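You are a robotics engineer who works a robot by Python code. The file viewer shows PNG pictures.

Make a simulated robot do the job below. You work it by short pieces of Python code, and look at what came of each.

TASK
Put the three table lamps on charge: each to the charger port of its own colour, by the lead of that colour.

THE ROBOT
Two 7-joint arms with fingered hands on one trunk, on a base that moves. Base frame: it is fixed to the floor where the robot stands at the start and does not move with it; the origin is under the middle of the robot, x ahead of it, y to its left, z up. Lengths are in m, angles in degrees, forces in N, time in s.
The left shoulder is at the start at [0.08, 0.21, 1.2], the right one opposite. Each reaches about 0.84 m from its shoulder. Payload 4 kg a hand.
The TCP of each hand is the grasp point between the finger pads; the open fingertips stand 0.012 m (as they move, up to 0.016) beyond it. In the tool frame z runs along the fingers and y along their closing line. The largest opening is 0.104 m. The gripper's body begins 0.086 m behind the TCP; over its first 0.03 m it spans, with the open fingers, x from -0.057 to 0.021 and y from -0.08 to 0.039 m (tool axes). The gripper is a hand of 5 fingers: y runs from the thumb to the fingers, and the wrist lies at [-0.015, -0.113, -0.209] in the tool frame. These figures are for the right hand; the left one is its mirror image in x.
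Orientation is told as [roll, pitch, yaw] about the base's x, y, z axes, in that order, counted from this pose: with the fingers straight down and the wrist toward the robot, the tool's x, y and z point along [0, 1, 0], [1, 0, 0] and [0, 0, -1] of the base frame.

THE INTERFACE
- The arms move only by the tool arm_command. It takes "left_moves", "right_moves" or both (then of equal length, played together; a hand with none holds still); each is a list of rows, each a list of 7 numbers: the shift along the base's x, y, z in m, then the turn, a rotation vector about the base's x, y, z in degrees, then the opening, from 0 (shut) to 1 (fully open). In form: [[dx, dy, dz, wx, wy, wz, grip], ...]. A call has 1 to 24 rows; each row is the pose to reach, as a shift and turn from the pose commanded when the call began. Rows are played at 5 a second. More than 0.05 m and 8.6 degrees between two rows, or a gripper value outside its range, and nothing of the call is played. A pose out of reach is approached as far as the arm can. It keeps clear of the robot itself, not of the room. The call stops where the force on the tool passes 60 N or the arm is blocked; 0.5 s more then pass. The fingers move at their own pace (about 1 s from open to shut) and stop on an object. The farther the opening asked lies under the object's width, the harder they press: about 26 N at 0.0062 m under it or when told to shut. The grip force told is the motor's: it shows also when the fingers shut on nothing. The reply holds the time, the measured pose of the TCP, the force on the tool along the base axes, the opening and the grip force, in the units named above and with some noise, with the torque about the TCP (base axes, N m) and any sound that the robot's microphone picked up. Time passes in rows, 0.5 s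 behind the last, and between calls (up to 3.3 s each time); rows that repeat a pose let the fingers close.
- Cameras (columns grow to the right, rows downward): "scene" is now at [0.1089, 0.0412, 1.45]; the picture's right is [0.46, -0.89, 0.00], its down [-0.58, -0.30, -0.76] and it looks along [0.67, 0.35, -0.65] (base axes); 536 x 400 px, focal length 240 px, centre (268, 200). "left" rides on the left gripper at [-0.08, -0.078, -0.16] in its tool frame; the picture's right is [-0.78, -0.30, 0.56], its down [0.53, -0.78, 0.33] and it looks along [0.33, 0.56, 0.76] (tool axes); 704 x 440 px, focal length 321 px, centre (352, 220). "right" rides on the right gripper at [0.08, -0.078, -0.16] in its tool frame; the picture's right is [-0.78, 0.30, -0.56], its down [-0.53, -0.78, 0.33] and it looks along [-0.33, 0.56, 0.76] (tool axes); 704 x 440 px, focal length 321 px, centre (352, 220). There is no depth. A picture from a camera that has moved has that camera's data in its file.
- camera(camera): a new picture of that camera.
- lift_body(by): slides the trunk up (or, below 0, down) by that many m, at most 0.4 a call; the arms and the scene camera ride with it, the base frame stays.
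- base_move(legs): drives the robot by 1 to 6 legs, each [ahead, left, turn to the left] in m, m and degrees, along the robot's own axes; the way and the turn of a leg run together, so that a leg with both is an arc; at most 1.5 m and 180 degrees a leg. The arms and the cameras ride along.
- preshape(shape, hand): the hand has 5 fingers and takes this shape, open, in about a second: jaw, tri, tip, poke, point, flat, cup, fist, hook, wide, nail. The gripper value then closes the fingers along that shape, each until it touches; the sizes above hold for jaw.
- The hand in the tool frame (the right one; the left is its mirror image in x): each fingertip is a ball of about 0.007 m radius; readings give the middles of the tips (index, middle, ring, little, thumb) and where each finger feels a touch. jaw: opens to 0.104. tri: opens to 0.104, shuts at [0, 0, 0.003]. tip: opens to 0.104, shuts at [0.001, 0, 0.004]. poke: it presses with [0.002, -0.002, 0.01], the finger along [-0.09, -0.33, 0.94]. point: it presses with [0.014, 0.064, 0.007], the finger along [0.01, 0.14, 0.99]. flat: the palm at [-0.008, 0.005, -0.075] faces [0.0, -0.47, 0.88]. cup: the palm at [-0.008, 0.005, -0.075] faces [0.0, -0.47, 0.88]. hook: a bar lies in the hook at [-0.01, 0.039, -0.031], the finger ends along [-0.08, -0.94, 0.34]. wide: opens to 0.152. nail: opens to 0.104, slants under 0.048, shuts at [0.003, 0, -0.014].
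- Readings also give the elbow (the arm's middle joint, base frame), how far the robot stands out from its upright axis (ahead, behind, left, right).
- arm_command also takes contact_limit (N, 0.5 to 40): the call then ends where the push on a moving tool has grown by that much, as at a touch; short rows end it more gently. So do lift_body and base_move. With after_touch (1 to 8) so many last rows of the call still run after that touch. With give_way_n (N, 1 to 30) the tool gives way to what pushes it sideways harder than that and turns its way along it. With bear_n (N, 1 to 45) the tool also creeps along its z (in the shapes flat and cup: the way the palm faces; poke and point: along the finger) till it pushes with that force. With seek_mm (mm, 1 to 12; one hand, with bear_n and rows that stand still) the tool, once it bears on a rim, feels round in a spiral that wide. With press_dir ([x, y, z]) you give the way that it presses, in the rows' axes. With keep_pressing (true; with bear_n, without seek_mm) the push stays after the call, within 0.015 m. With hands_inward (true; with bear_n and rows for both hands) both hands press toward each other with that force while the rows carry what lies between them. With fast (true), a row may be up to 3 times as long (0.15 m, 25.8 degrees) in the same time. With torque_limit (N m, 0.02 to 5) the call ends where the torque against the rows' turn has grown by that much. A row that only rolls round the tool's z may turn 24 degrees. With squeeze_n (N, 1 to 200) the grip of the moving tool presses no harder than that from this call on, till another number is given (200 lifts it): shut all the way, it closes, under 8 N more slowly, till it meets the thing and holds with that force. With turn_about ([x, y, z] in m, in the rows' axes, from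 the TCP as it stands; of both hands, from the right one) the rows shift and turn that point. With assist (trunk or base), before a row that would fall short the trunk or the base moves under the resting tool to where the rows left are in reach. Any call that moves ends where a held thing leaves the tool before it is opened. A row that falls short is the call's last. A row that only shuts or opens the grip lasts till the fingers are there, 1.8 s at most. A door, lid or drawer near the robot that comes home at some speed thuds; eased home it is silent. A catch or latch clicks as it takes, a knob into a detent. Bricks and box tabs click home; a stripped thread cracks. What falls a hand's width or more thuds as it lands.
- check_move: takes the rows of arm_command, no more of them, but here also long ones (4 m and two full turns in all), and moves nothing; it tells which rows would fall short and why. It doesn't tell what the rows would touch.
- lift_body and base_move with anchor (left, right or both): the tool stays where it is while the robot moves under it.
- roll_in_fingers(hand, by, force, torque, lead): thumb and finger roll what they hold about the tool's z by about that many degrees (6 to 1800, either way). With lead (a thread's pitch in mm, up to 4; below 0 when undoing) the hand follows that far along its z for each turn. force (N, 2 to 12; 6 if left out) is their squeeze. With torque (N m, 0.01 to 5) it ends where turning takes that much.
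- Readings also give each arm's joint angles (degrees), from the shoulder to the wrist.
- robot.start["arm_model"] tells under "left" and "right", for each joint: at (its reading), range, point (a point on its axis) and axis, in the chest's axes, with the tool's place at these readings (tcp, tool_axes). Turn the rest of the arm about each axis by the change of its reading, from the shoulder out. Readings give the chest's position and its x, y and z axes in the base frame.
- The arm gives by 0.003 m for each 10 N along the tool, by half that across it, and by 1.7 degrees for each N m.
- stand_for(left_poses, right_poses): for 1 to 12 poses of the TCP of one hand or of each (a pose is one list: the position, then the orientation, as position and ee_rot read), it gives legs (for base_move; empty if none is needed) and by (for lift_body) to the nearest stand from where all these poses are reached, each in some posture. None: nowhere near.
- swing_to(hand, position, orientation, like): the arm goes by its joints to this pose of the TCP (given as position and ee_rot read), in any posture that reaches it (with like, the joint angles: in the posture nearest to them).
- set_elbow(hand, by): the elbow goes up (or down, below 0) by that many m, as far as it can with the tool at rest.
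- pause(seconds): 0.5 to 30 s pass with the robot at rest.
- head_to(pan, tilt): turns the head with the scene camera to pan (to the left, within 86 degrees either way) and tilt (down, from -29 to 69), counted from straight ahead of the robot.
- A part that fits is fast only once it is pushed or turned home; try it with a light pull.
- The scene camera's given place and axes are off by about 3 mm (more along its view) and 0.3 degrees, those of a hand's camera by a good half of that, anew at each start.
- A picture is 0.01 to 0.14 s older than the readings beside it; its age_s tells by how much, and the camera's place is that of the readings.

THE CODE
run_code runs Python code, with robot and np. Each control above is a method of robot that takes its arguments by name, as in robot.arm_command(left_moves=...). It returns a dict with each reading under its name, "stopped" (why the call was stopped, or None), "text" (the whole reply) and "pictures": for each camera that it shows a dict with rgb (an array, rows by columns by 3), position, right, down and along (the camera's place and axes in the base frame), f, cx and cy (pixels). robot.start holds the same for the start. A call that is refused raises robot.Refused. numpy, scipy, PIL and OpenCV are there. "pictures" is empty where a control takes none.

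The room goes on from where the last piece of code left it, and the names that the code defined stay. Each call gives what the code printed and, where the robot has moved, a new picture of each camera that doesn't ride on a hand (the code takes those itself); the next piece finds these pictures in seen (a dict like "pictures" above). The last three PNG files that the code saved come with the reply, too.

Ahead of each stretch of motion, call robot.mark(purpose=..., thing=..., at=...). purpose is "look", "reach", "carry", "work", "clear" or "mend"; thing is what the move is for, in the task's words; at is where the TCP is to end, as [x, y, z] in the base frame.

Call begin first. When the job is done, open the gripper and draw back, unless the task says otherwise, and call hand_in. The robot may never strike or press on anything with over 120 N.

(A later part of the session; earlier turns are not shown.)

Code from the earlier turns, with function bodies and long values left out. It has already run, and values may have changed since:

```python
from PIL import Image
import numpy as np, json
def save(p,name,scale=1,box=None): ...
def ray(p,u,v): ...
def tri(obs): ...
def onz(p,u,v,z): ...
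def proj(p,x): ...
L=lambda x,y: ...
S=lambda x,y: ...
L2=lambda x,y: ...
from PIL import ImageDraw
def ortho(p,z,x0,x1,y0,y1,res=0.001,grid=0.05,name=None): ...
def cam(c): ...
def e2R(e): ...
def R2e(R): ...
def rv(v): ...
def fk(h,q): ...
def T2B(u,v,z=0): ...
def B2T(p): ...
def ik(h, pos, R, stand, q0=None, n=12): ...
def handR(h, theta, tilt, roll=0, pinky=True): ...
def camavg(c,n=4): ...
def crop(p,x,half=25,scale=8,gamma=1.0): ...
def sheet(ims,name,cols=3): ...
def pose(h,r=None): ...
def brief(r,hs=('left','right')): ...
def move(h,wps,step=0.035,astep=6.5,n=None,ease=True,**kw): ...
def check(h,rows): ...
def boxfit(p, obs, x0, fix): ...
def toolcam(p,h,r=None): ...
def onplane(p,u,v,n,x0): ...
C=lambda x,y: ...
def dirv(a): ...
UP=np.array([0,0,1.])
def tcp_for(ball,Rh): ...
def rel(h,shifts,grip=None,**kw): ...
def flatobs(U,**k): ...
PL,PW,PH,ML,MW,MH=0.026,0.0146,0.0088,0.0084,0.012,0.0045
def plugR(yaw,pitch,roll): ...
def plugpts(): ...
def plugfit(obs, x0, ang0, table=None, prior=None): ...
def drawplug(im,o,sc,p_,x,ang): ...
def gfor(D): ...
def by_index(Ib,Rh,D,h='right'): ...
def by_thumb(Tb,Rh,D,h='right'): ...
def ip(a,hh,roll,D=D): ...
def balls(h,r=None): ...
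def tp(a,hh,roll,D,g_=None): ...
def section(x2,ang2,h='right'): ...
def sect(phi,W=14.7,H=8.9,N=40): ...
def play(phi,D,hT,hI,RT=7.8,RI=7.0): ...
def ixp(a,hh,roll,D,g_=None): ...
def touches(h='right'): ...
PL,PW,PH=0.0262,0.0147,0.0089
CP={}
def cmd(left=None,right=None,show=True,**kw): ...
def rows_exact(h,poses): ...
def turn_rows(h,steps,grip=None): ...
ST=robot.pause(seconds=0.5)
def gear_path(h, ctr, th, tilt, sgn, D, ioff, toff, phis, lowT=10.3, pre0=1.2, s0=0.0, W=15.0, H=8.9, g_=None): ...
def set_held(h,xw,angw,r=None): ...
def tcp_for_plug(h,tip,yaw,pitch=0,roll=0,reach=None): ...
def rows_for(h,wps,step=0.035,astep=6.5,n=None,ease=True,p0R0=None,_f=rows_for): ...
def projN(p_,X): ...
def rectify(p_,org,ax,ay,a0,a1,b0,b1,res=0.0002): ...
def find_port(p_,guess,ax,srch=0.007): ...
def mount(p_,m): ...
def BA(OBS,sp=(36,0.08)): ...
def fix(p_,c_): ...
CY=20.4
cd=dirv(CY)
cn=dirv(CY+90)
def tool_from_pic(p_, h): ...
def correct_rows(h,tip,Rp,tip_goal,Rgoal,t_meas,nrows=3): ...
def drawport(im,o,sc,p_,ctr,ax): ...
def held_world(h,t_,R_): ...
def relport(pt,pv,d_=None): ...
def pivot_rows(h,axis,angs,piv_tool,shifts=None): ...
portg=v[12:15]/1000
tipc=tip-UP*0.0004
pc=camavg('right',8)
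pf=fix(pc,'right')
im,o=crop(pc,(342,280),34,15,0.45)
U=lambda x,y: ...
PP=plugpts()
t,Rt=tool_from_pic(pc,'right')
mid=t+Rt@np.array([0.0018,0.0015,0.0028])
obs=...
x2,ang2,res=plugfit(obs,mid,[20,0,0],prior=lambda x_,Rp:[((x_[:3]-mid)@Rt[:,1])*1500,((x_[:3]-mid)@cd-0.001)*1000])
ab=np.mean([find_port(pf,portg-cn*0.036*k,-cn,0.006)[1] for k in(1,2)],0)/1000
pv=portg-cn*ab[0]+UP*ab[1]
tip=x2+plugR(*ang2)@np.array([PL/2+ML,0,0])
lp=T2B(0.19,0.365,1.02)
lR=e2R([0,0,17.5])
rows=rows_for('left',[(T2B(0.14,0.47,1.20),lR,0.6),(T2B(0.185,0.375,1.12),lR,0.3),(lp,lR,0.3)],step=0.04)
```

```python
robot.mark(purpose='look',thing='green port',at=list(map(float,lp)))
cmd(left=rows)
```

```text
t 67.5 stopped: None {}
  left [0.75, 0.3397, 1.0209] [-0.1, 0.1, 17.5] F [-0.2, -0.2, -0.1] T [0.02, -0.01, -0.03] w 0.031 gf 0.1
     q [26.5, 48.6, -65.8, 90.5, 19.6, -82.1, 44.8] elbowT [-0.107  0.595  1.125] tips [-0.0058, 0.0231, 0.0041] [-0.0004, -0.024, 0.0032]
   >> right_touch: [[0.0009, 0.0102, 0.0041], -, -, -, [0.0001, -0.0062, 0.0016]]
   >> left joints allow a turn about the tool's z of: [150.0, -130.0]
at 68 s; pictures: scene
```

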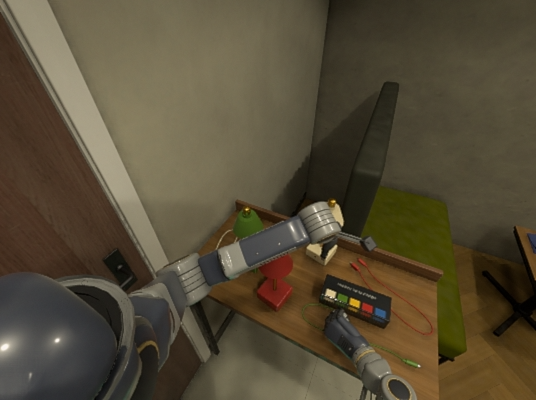

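```python
pl=camavg('left',8);pc=camavg('right',8)
save(pl,'l.png',1.5)
iml,ol=crop(fix(pl,'left'),portg-cd*0.02,40,12,0.6);iml.save('a.png');print(ol)
im,o=crop(pc,(342,280),34,15,0.45);im.save('b.png');print(o)
```

```text
(541, 303)
(308, 246)
at 68 s; pictures: l.png, a.png, b.png
```

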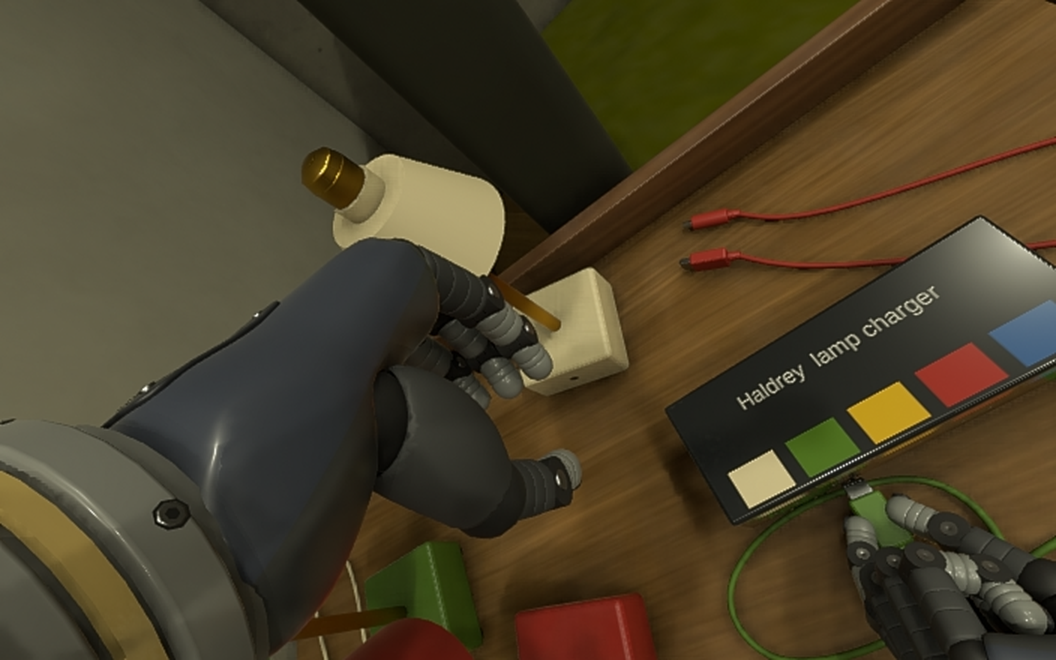

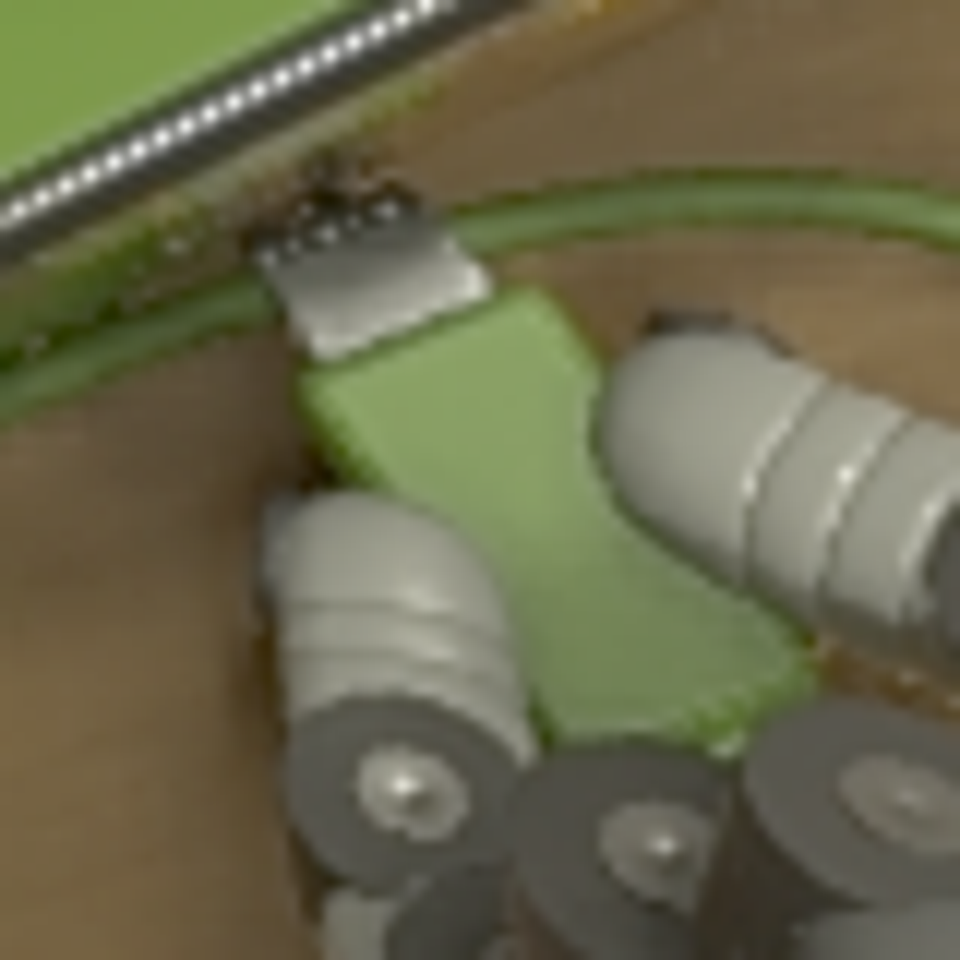

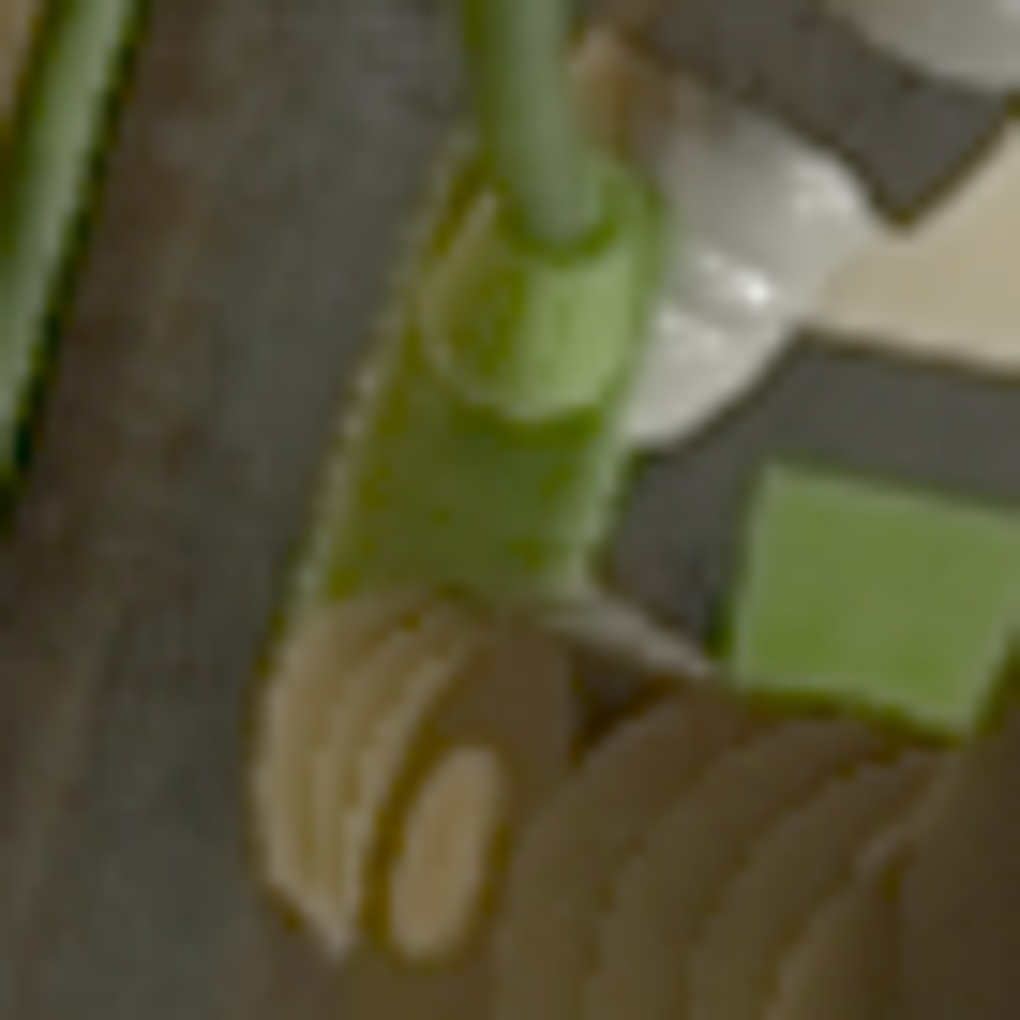

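```python
plf=fix(pl,'left')
def rect_top(p_,org,z,d_,a0=-0.03,a1=0.03,b0=-0.045,b1=0.03,res=0.0001,gam=0.6,grid=0.005):
    n_=np.cross(UP,d_)
    im=Image.fromarray((255*(rectify(p_,np.r_[org[:2],z],-n_,d_,a0,a1,b0,b1,res)/255.)**gam).astype('u1'))
    dr=ImageDraw.Draw(im,'RGBA')
    for a in np.arange(np.ceil(a0/grid),a1/grid)*grid: dr.line([((a-a0)/res,0),((a-a0)/res,im.height)],fill=(0,255,255,140 if abs(a)<1e-6 else 45))
    for b in np.arange(np.ceil(b0/grid),b1/grid)*grid: dr.line([(0,(b1-b)/res),(im.width,(b1-b)/res)],fill=(0,255,255,140 if abs(b)<1e-6 else 45))
    return im
sheet([rect_top(plf,portg,0.8495,cd),rect_top(plf,portg,0.8755,cd)],'a.png')
rect_top(plf,portg,0.8755,cd,-0.07,0.13,-0.02,0.08,0.00016).save('b.png')
print(plf['position'],relport(plf['position'],portg))
```

```text
[0.6996264  0.23926188 1.18256854] [-31.25   5.76 337.55]
at 68 s; pictures: a.png, b.png
```

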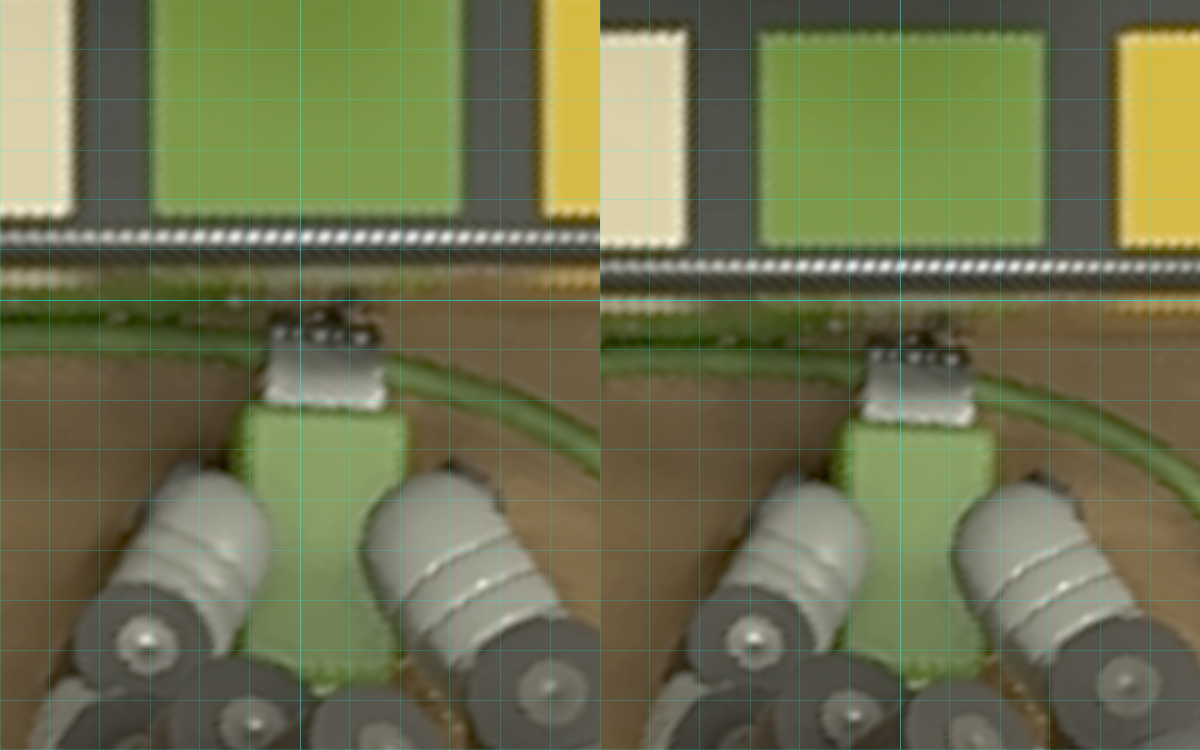

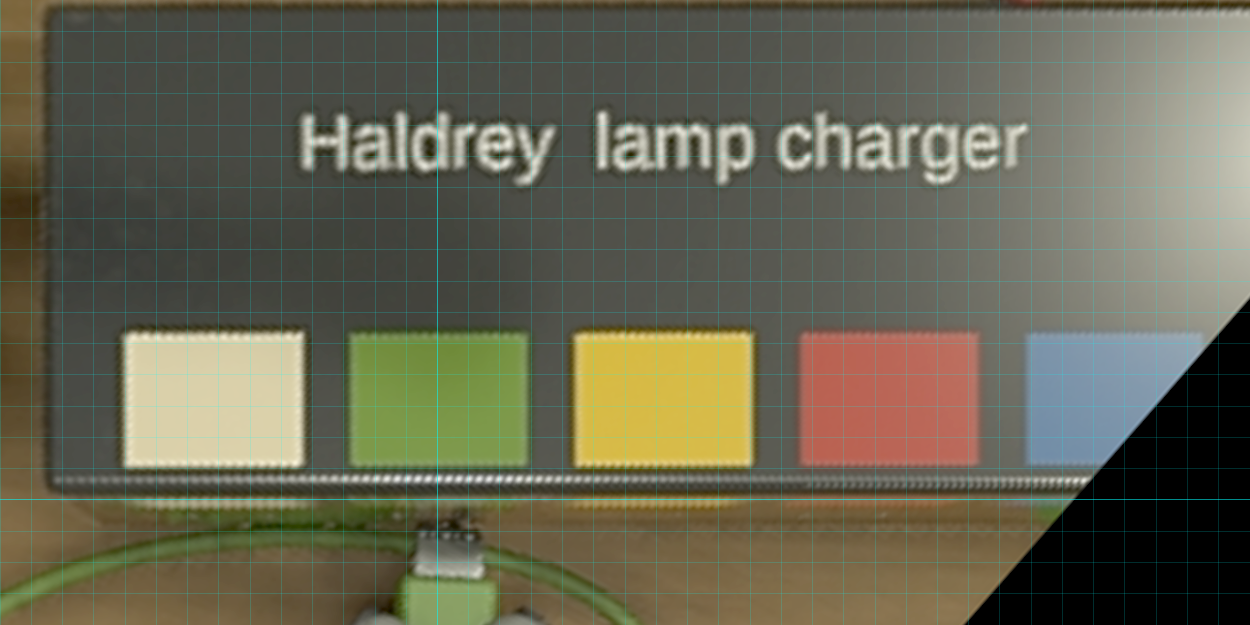

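```python
PL,PW,PH,ML=0.027,0.0155,0.0096,0.008;PP=plugpts();PP['bootb']=np.array([-PL/2,0,0])
for k in('mtl','mtr','mbl','mbr'): PP[k]=PP[k]*[1,0.92,0.85]
def shifted(p_,s): q=dict(p_);q['position']=np.array(p_['position'])+s;return q
def anchor(p_,ks,pg=None):
    ab=np.mean([find_port(p_,portg-cn*0.036*k,-cn,0.006)[1] for k in ks],0)/1000
    return shifted(p_,cn*ab[0]-UP*ab[1]),ab
pf,ab=anchor(fix(pc,'right'),(1,2));pl2=shifted(plf,-cd*0.0009+cn*0.00025)
U=lambda x,y:(o[0]+x/15,o[1]+y/15);UL=lambda x,y:(ol[0]+x/12,ol[1]+y/12)
obs=[(pf,'rbr',U(335,480)),(pf,'rtr',U(597,535)),(pf,'rtl',U(672,200)),(pf,'rbl',U(452,140)),(pf,'boot',U(545,225)),(pf,'bootb',U(525,330)),
     (pl2,'ftl',UL(298,378)),(pl2,'ftr',UL(537,281)),(pl2,'rtr',UL(824,670)),(pl2,'mtl',UL(252,250)),(pl2,'mtr',UL(418,195))]
x2,ang2,res=plugfit(obs,portg-cd*0.025,[20,0,0])
tip=x2+plugR(*ang2)@np.array([PL/2+ML,0,0]);print(ab,ang2,res,'tip',relport(tip,portg),'ctr',relport(x2,portg))
im,o=crop(pc,(342,280),34,15,0.45);iml,ol=crop(plf,portg-cd*0.02,40,12,0.6)
drawplug(im,o,15,pf,x2,ang2);drawport(im,o,15,pf,portg,cn).save('a.png')
drawplug(iml,ol,12,pl2,x2,ang2);drawport(iml,ol,12,pl2,portg,cn).save('b.png')
```

```text
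[-0.001325 -0.00042 ] [18.35923877 -1.7002528   3.41013124] [ 0.5 -0.  -0.2  0.8  0.7 -0.4 -0.6 -0.7  0.2 -0.5 -0.6  0.2  0.3 -0.5 -0.7 -0.5  0.5  0.7  0.4  0.3 -0.4 -0.8] tip [-3.64 -2.66 -0.48] ctr [-25.12  -1.89   0.16]
at 68 s; pictures: a.png, b.png
```

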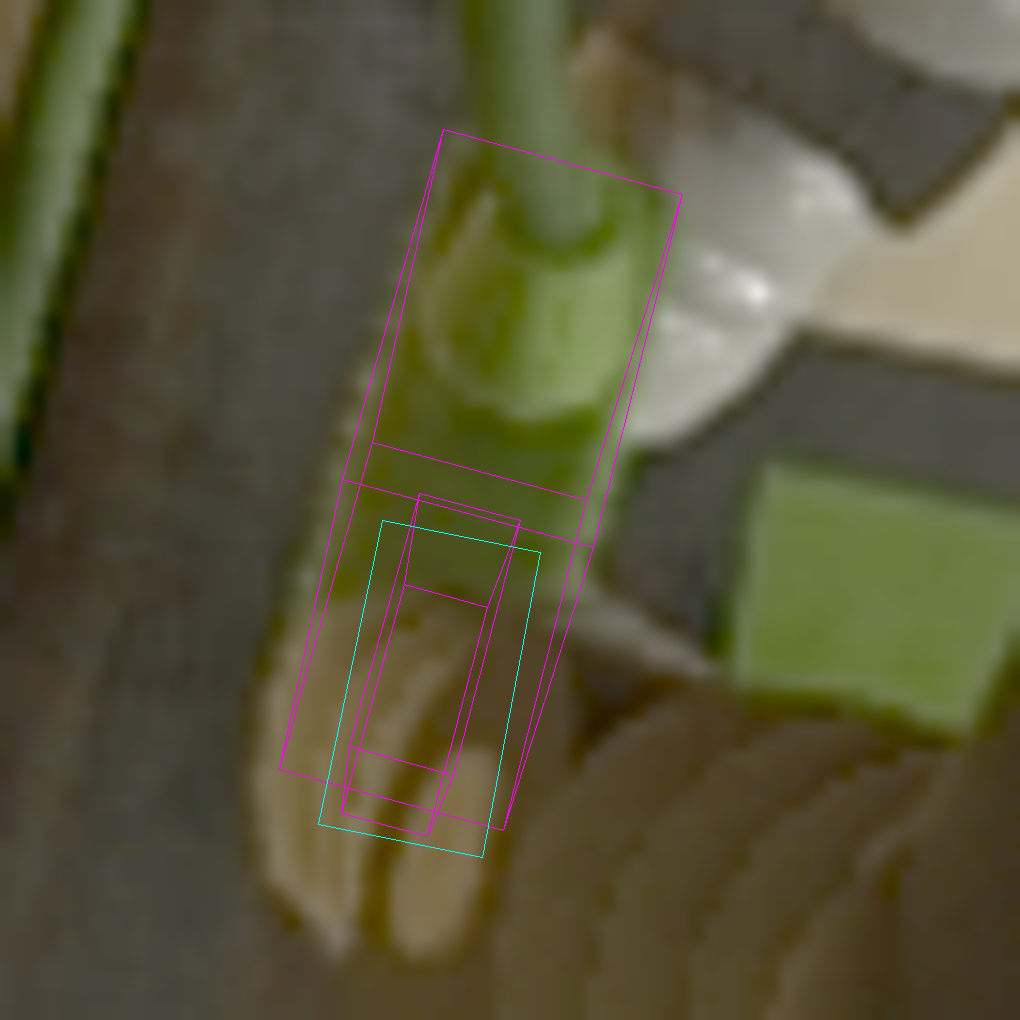

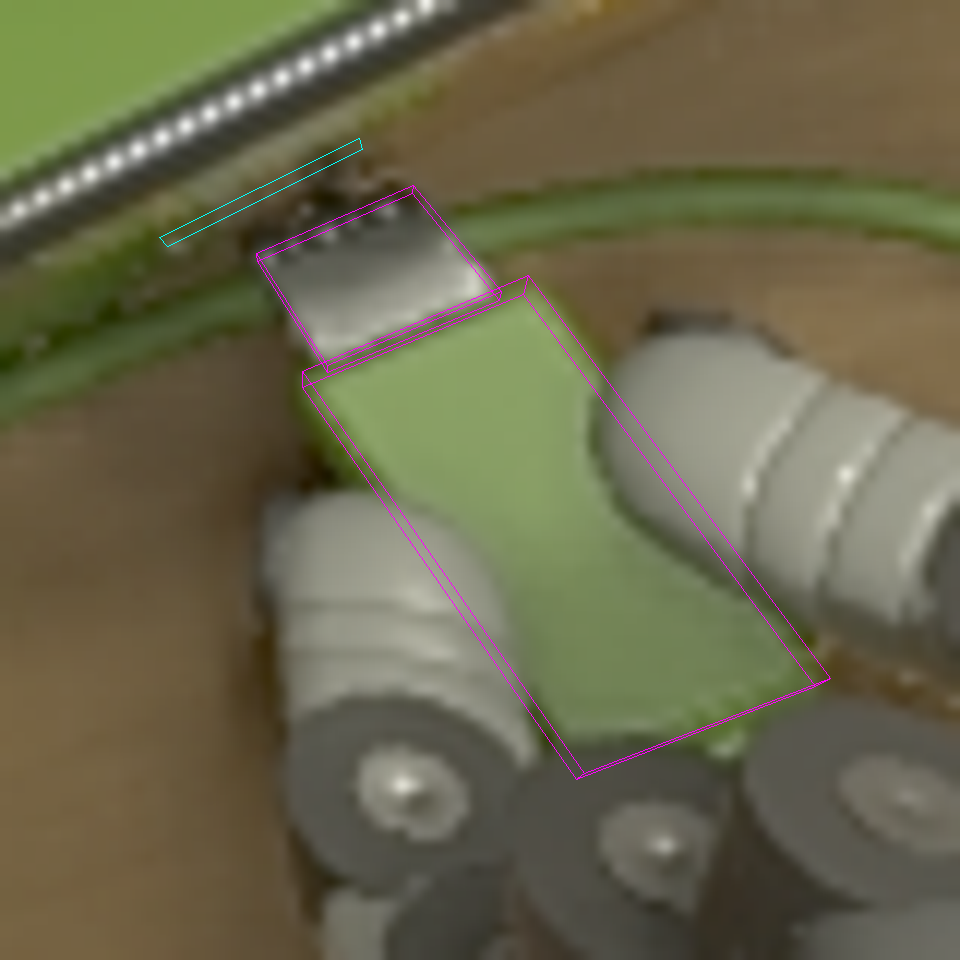

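```python
t,Rt=tool_from_pic(pc,'right')
robot.mark(purpose='work',thing='flat plug of the green lead into the green port',at=list(map(float,t+cd*0.0116+cn*0.0025)))
cmd(right=correct_rows('right',tip,plugR(18.4,-1.0,4.2),portg-cd*0.0015+cn*-0.0001,plugR(CY,0,0),t,3))
def look2(ks=(1,2),pg=None):
    global pl,pc,plf,pf,o,ol
    pl=camavg('left',4);pc=camavg('right',4);plf=fix(pl,'left');pf,ab=anchor(fix(pc,'right'),ks);print('right view offset',ab*1e3)
    sheet([rect_top(plf,portg,0.8495,cd),Image.fromarray((255*(rectify(pf,portg,-cn,UP,-0.04,0.02,-0.025,0.025,0.0001)/255.)**0.45).astype('u1'))],'a.png')
    im,o=crop(pc,(342,280),34,15,0.45);drawport(im,o,15,pf,portg,cn).save('b.png')
```

```text
t 68.7 stopped: None {}
  right [0.7067, 0.2358, 0.8494] [-62.1, -4.1, 113.7] F [0.5, -0.1, -0.4] T [0.02, 0.01, 0.03] w 0.0109 gf 6.2
     q [-49.7, -3.3, 29.6, 74.2, 85.8, -26.6, -162.4] elbowT [-0.325  0.039  1.033] tips [0.0011, 0.013, 0.0039] [-0.0002, -0.0101, 0.0026]
   >> right_touch: [[0.0008, 0.0098, 0.0045], -, -, -, [0.0003, -0.0062, 0.002]]
   >> right joints allow a turn about the tool's z of: [0.0, -180.0]
at 69 s; pictures: scene
```

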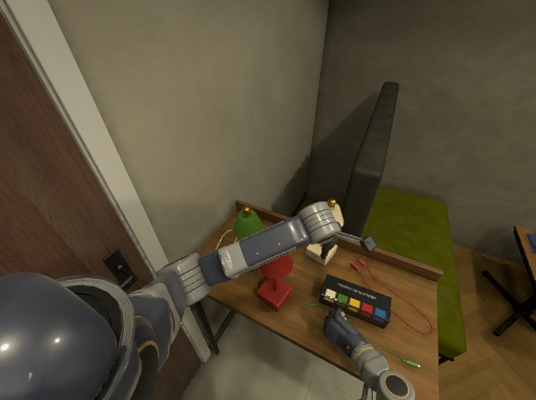

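```python
look2()
```

```text
right view offset [-0.445 -0.435]
at 69 s; pictures: a.png, b.png
```

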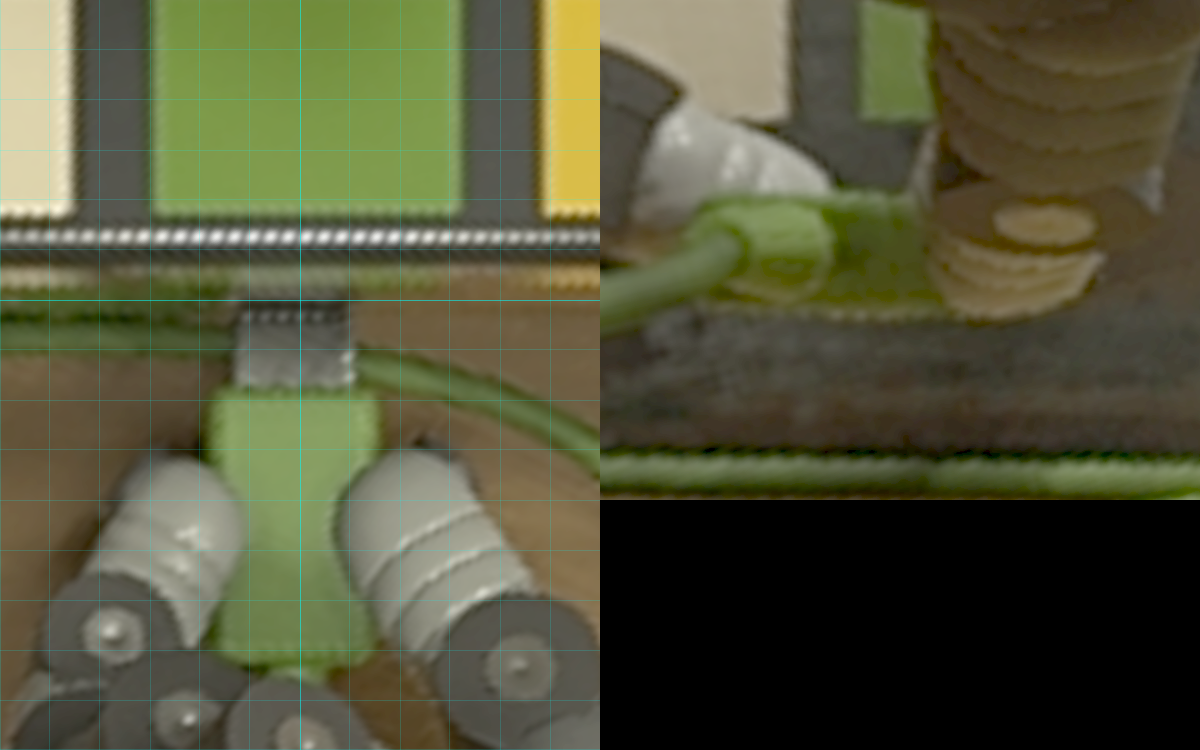

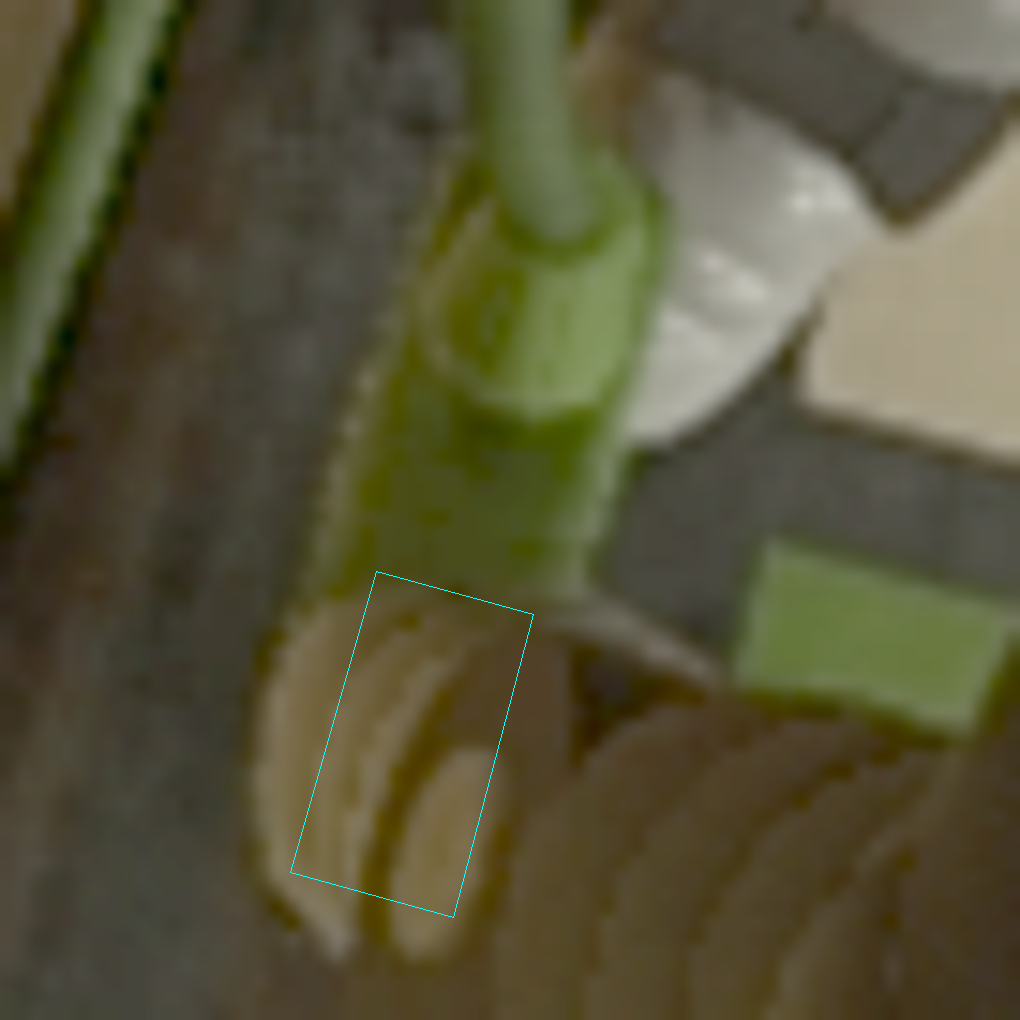

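```python
r=rel('right',[-cn*0.0006+cd*0.0012*k for k in range(1,11)],contact_limit=9);touches()
look2()
```

```text
t 71.3 stopped: None {}
  right [0.7158, 0.2374, 0.8498] [-61.9, -4.2, 113.8] F [-5.7, -1.2, 0.6] T [0.03, -0.03, -0.02] w 0.0111 gf 6.2
     q [-48.4, -1.1, 30.8, 72.5, 83.7, -28.8, -162.1] elbowT [-0.319  0.046  1.029] tips [0.0011, 0.0118, 0.0041] [0.0009, -0.009, 0.0021]
   >> right_touch: [[0.0009, 0.0107, 0.0046], -, -, -, [0.0013, -0.0058, 0.0022]]
   >> right joints allow a turn about the tool's z of: [10.0, -180.0]
ball -14.1 10.3 26.4
ball -14.5 -10.6 26.0
touch 0 -13.5 9.2 26.2
touch 4 -14.8 -7.4 25.8
right view offset [-0.295  0.54 ]
at 71 s; pictures: scene, a.png, b.png
```

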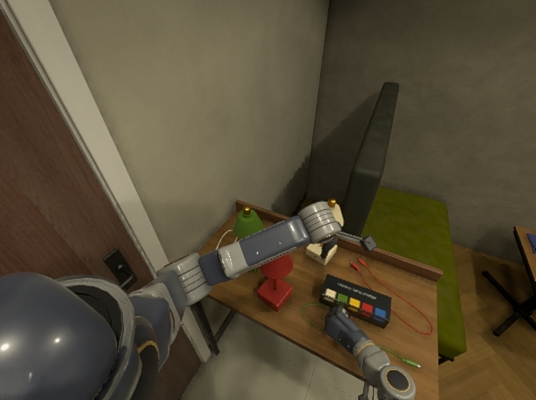

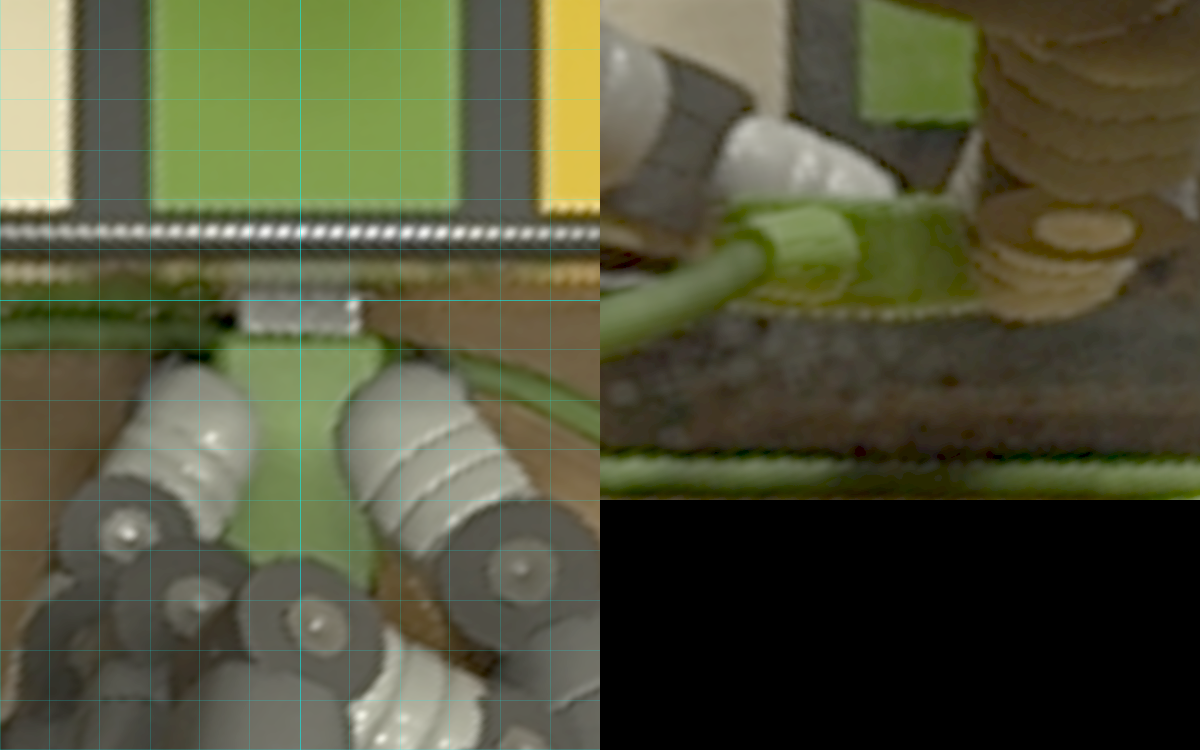

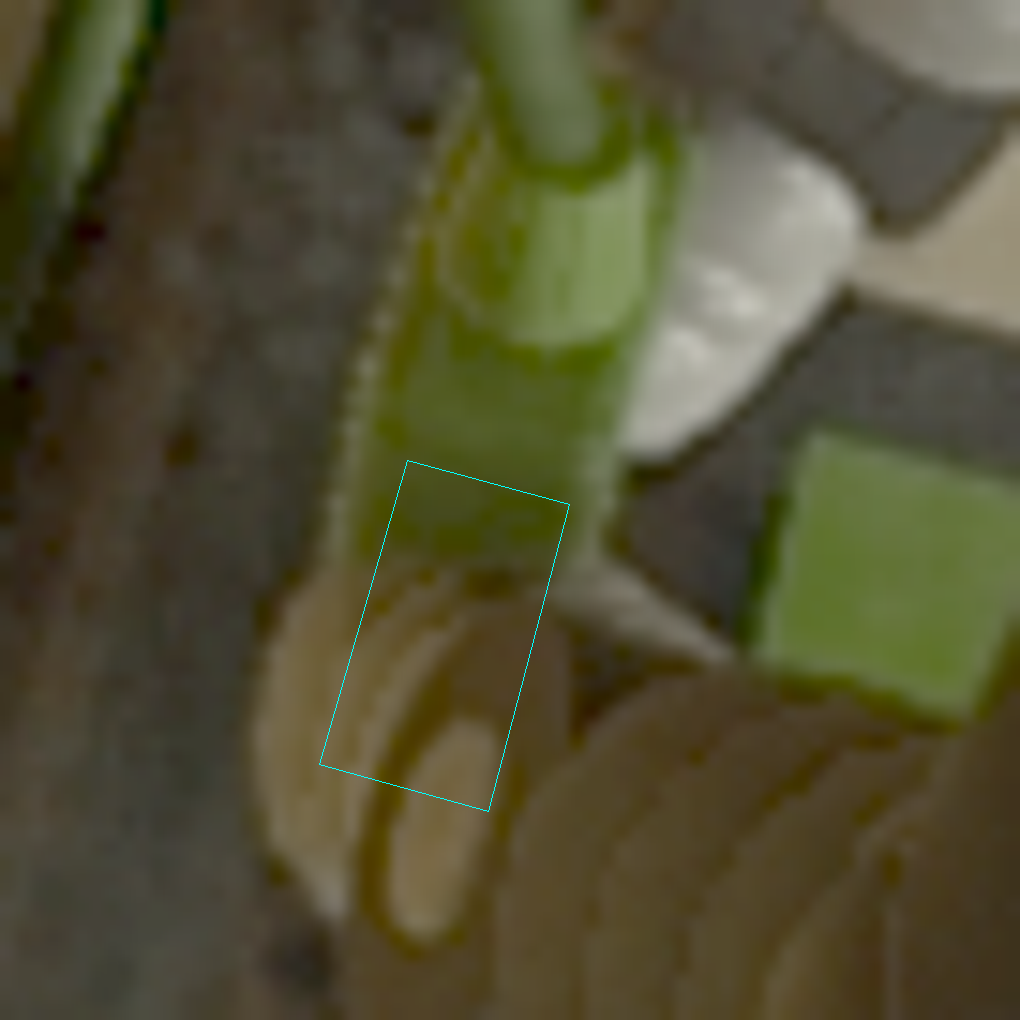

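```python
r=rel('right',[cd*0]*2+[cd*0.001*k+UP*0.0001*k for k in range(1,8)],contact_limit=12,squeeze_n=24);touches()
look2()
```

```text
t 73.6 stopped: None {'heard': 'snap'}
  right [0.7227, 0.2397, 0.8499] [-61.8, -4.1, 113.8] F [-5.6, -1.9, -0.4] T [0.02, 0.02, 0.01] w 0.0088 gf 24.2
     q [-47.7, 0.4, 31.4, 71.4, 82.4, -29.9, -162.0] elbowT [-0.314  0.058  1.027] tips [0.0002, 0.011, 0.0029] [-0.0001, -0.0081, 0.0017]
   >> right_touch: [[0.0011, 0.0115, 0.0025], -, -, -, [0.0007, -0.0063, 0.0019]]
   >> right joints allow a turn about the tool's z of: [10.0, -180.0]
   >> heard: snap
ball -7.4 9.1 27.7
ball -7.2 -10.0 27.2
touch 0 -8.2 9.6 27.2
touch 4 -7.5 -8.2 26.5
right view offset [-0.535  0.135]
at 74 s; pictures: scene, a.png, b.png
```

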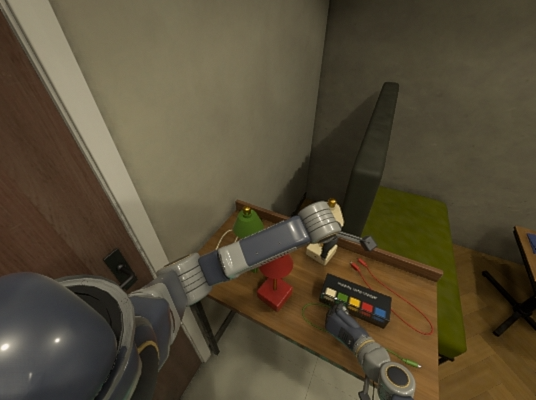

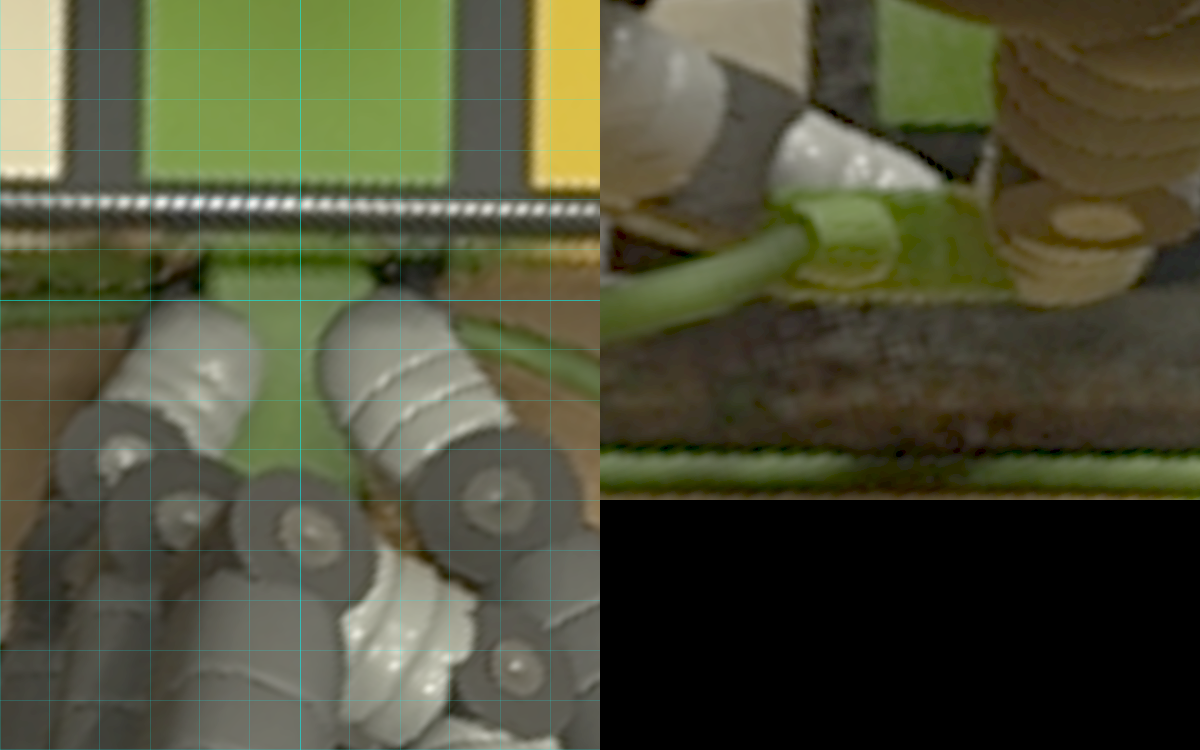

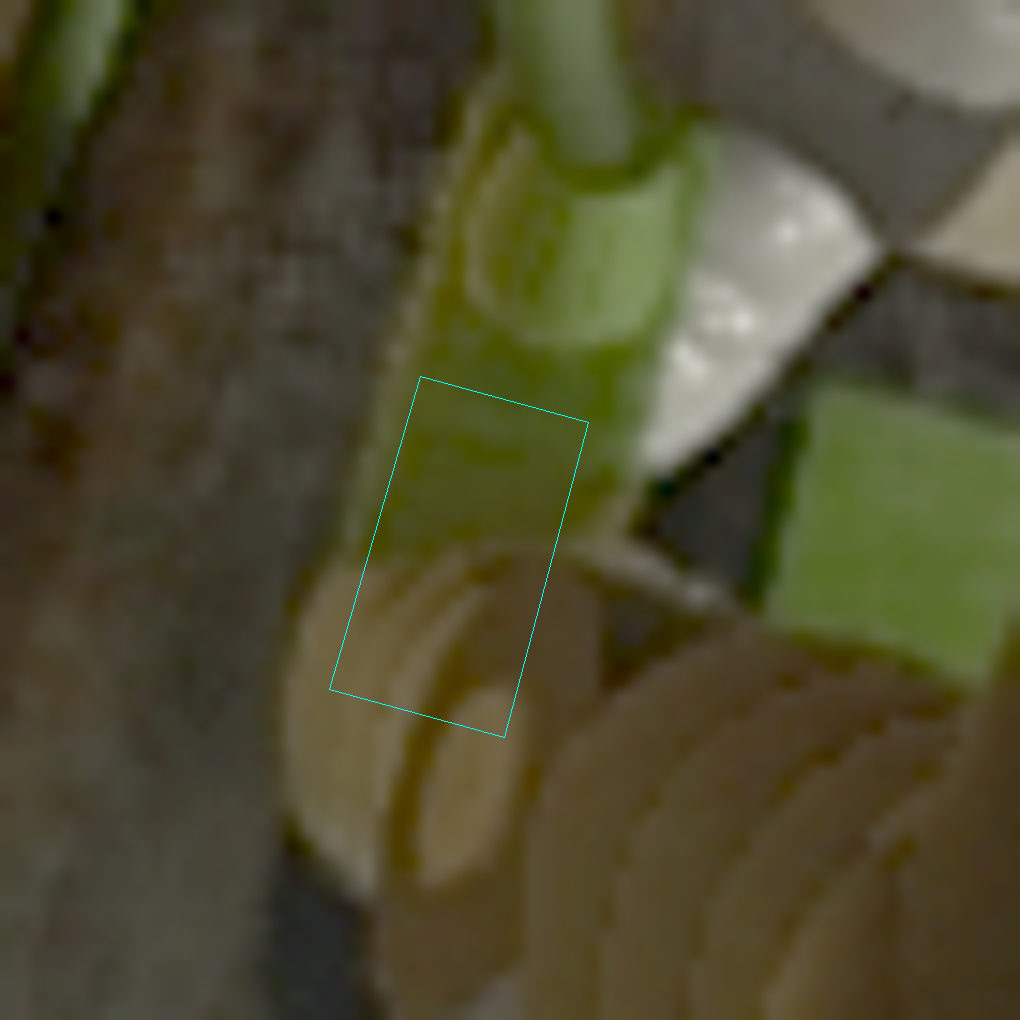

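```python
robot.mark(purpose='work',thing='light pull on the green flat plug',at=list(map(float,CP['right'][0]-cd*0.005)))
r=rel('right',[-cd*0.0015,-cd*0.003,-cd*0.004,-cd*0.005,-cd*0.005,-cd*0.005],squeeze_n=4);touches()
look2()
```

```text
t 75.3 stopped: None {}
  right [0.7203, 0.2402, 0.8498] [-62.1, -4.2, 113.8] F [-0.9, 1.7, -0.3] T [0.0, -0.02, 0.04] w 0.0088 gf 3.8
     q [-47.9, -0.3, 31.1, 72.0, 83.1, -29.3, -162.2] elbowT [-0.317  0.051  1.029] tips [0.0008, 0.0139, 0.0043] [0.0007, -0.0088, 0.0014]
   >> left_mean force: [0.24, -0.07, 0.24]
   >> right_mean force: [-0.39, 0.77, -0.83]
   >> right_touch: [[0.0012, 0.0107, 0.0037], -, -, -, [0.0002, -0.0062, 0.0012]]
   >> right joints allow a turn about the tool's z of: [10.0, -180.0]
ball -8.7 13.4 26.7
ball -9.9 -9.4 26.5
touch 0 -9.2 10.2 26.4
touch 4 -10.0 -6.9 27.2
right view offset [-1.625 -0.305]
at 75 s; pictures: scene, a.png, b.png
```

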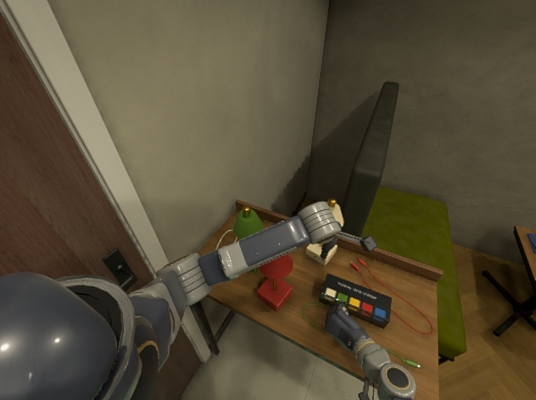

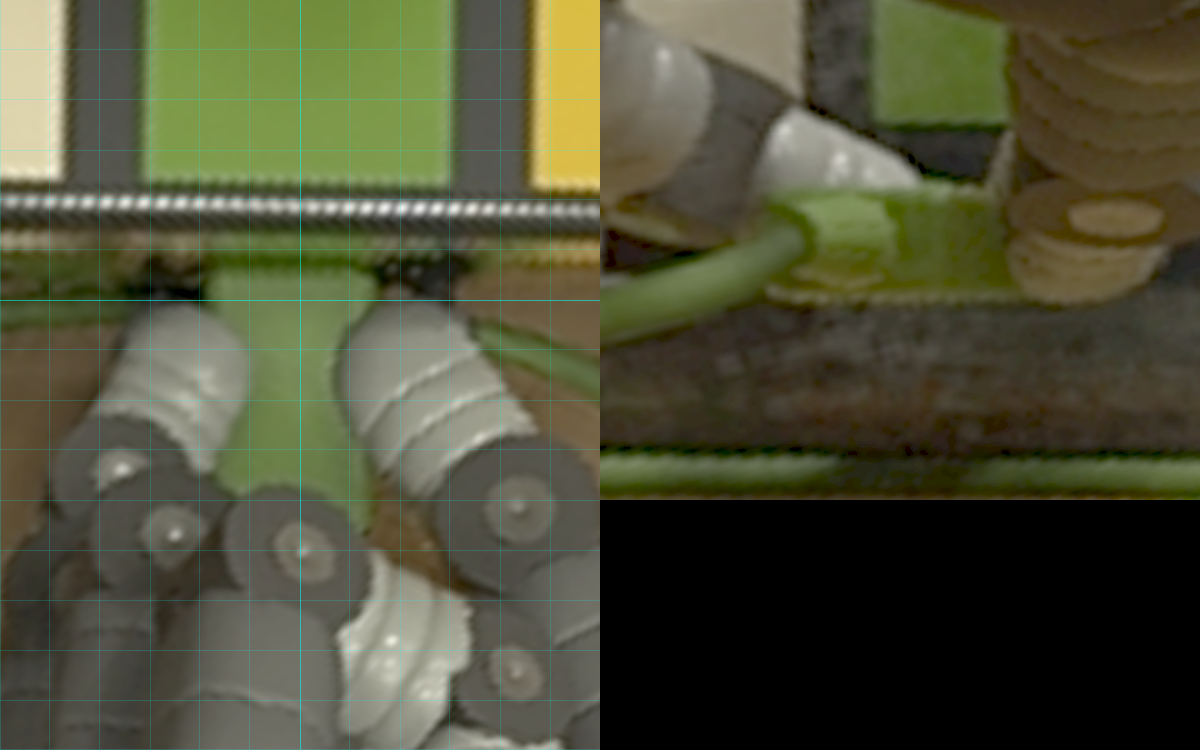

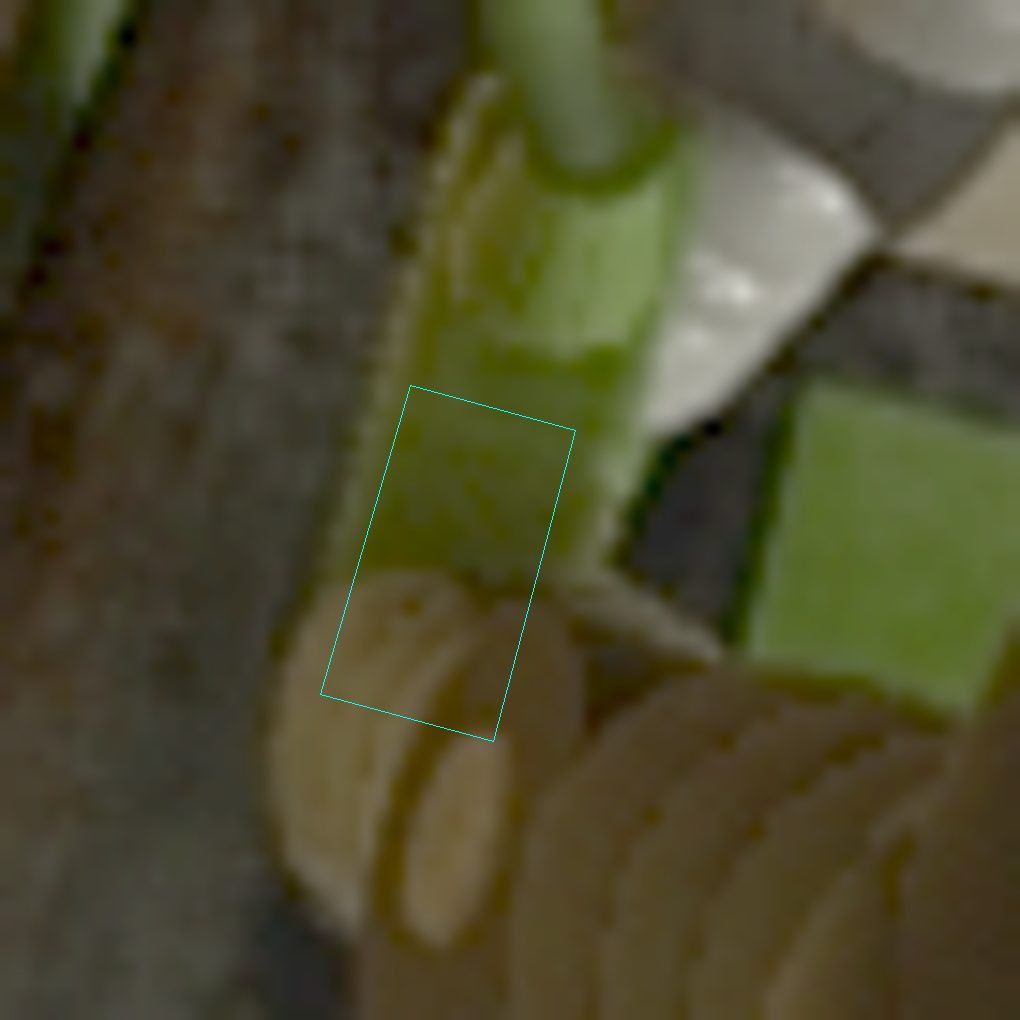

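```python
r=rel('right',[-cd*0.0015,-cd*0.003,-cd*0.003,-cd*0.003]);touches()
look2()
```

```text
t 76.4 stopped: None {}
  right [0.7202, 0.2392, 0.8499] [-62.1, -4.1, 113.6] F [2.4, 1.8, -1.2] T [0.01, 0.01, 0.01] w 0.0087 gf 4.2
     q [-48.2, -0.7, 30.8, 72.3, 83.8, -28.7, -162.4] elbowT [-0.316  0.052  1.028] tips [0.0008, 0.0139, 0.0043] [0.0007, -0.0088, 0.0014]
   >> left_mean force: [0.06, -0.07, -0.01]
   >> right_mean force: [2.28, 2.21, -0.92]
   >> right_touch: [[0.0006, 0.0108, 0.0047], -, -, -, [0.0, -0.0058, 0.0033]]
   >> right joints allow a turn about the tool's z of: [10.0, -180.0]
ball -9.1 12.5 26.8
ball -10.3 -10.3 26.6
touch 0 -8.5 9.5 26.5
touch 4 -8.5 -7.2 26.5
right view offset [-0.2    0.905]
at 76 s; pictures: scene, a.png, b.png
```

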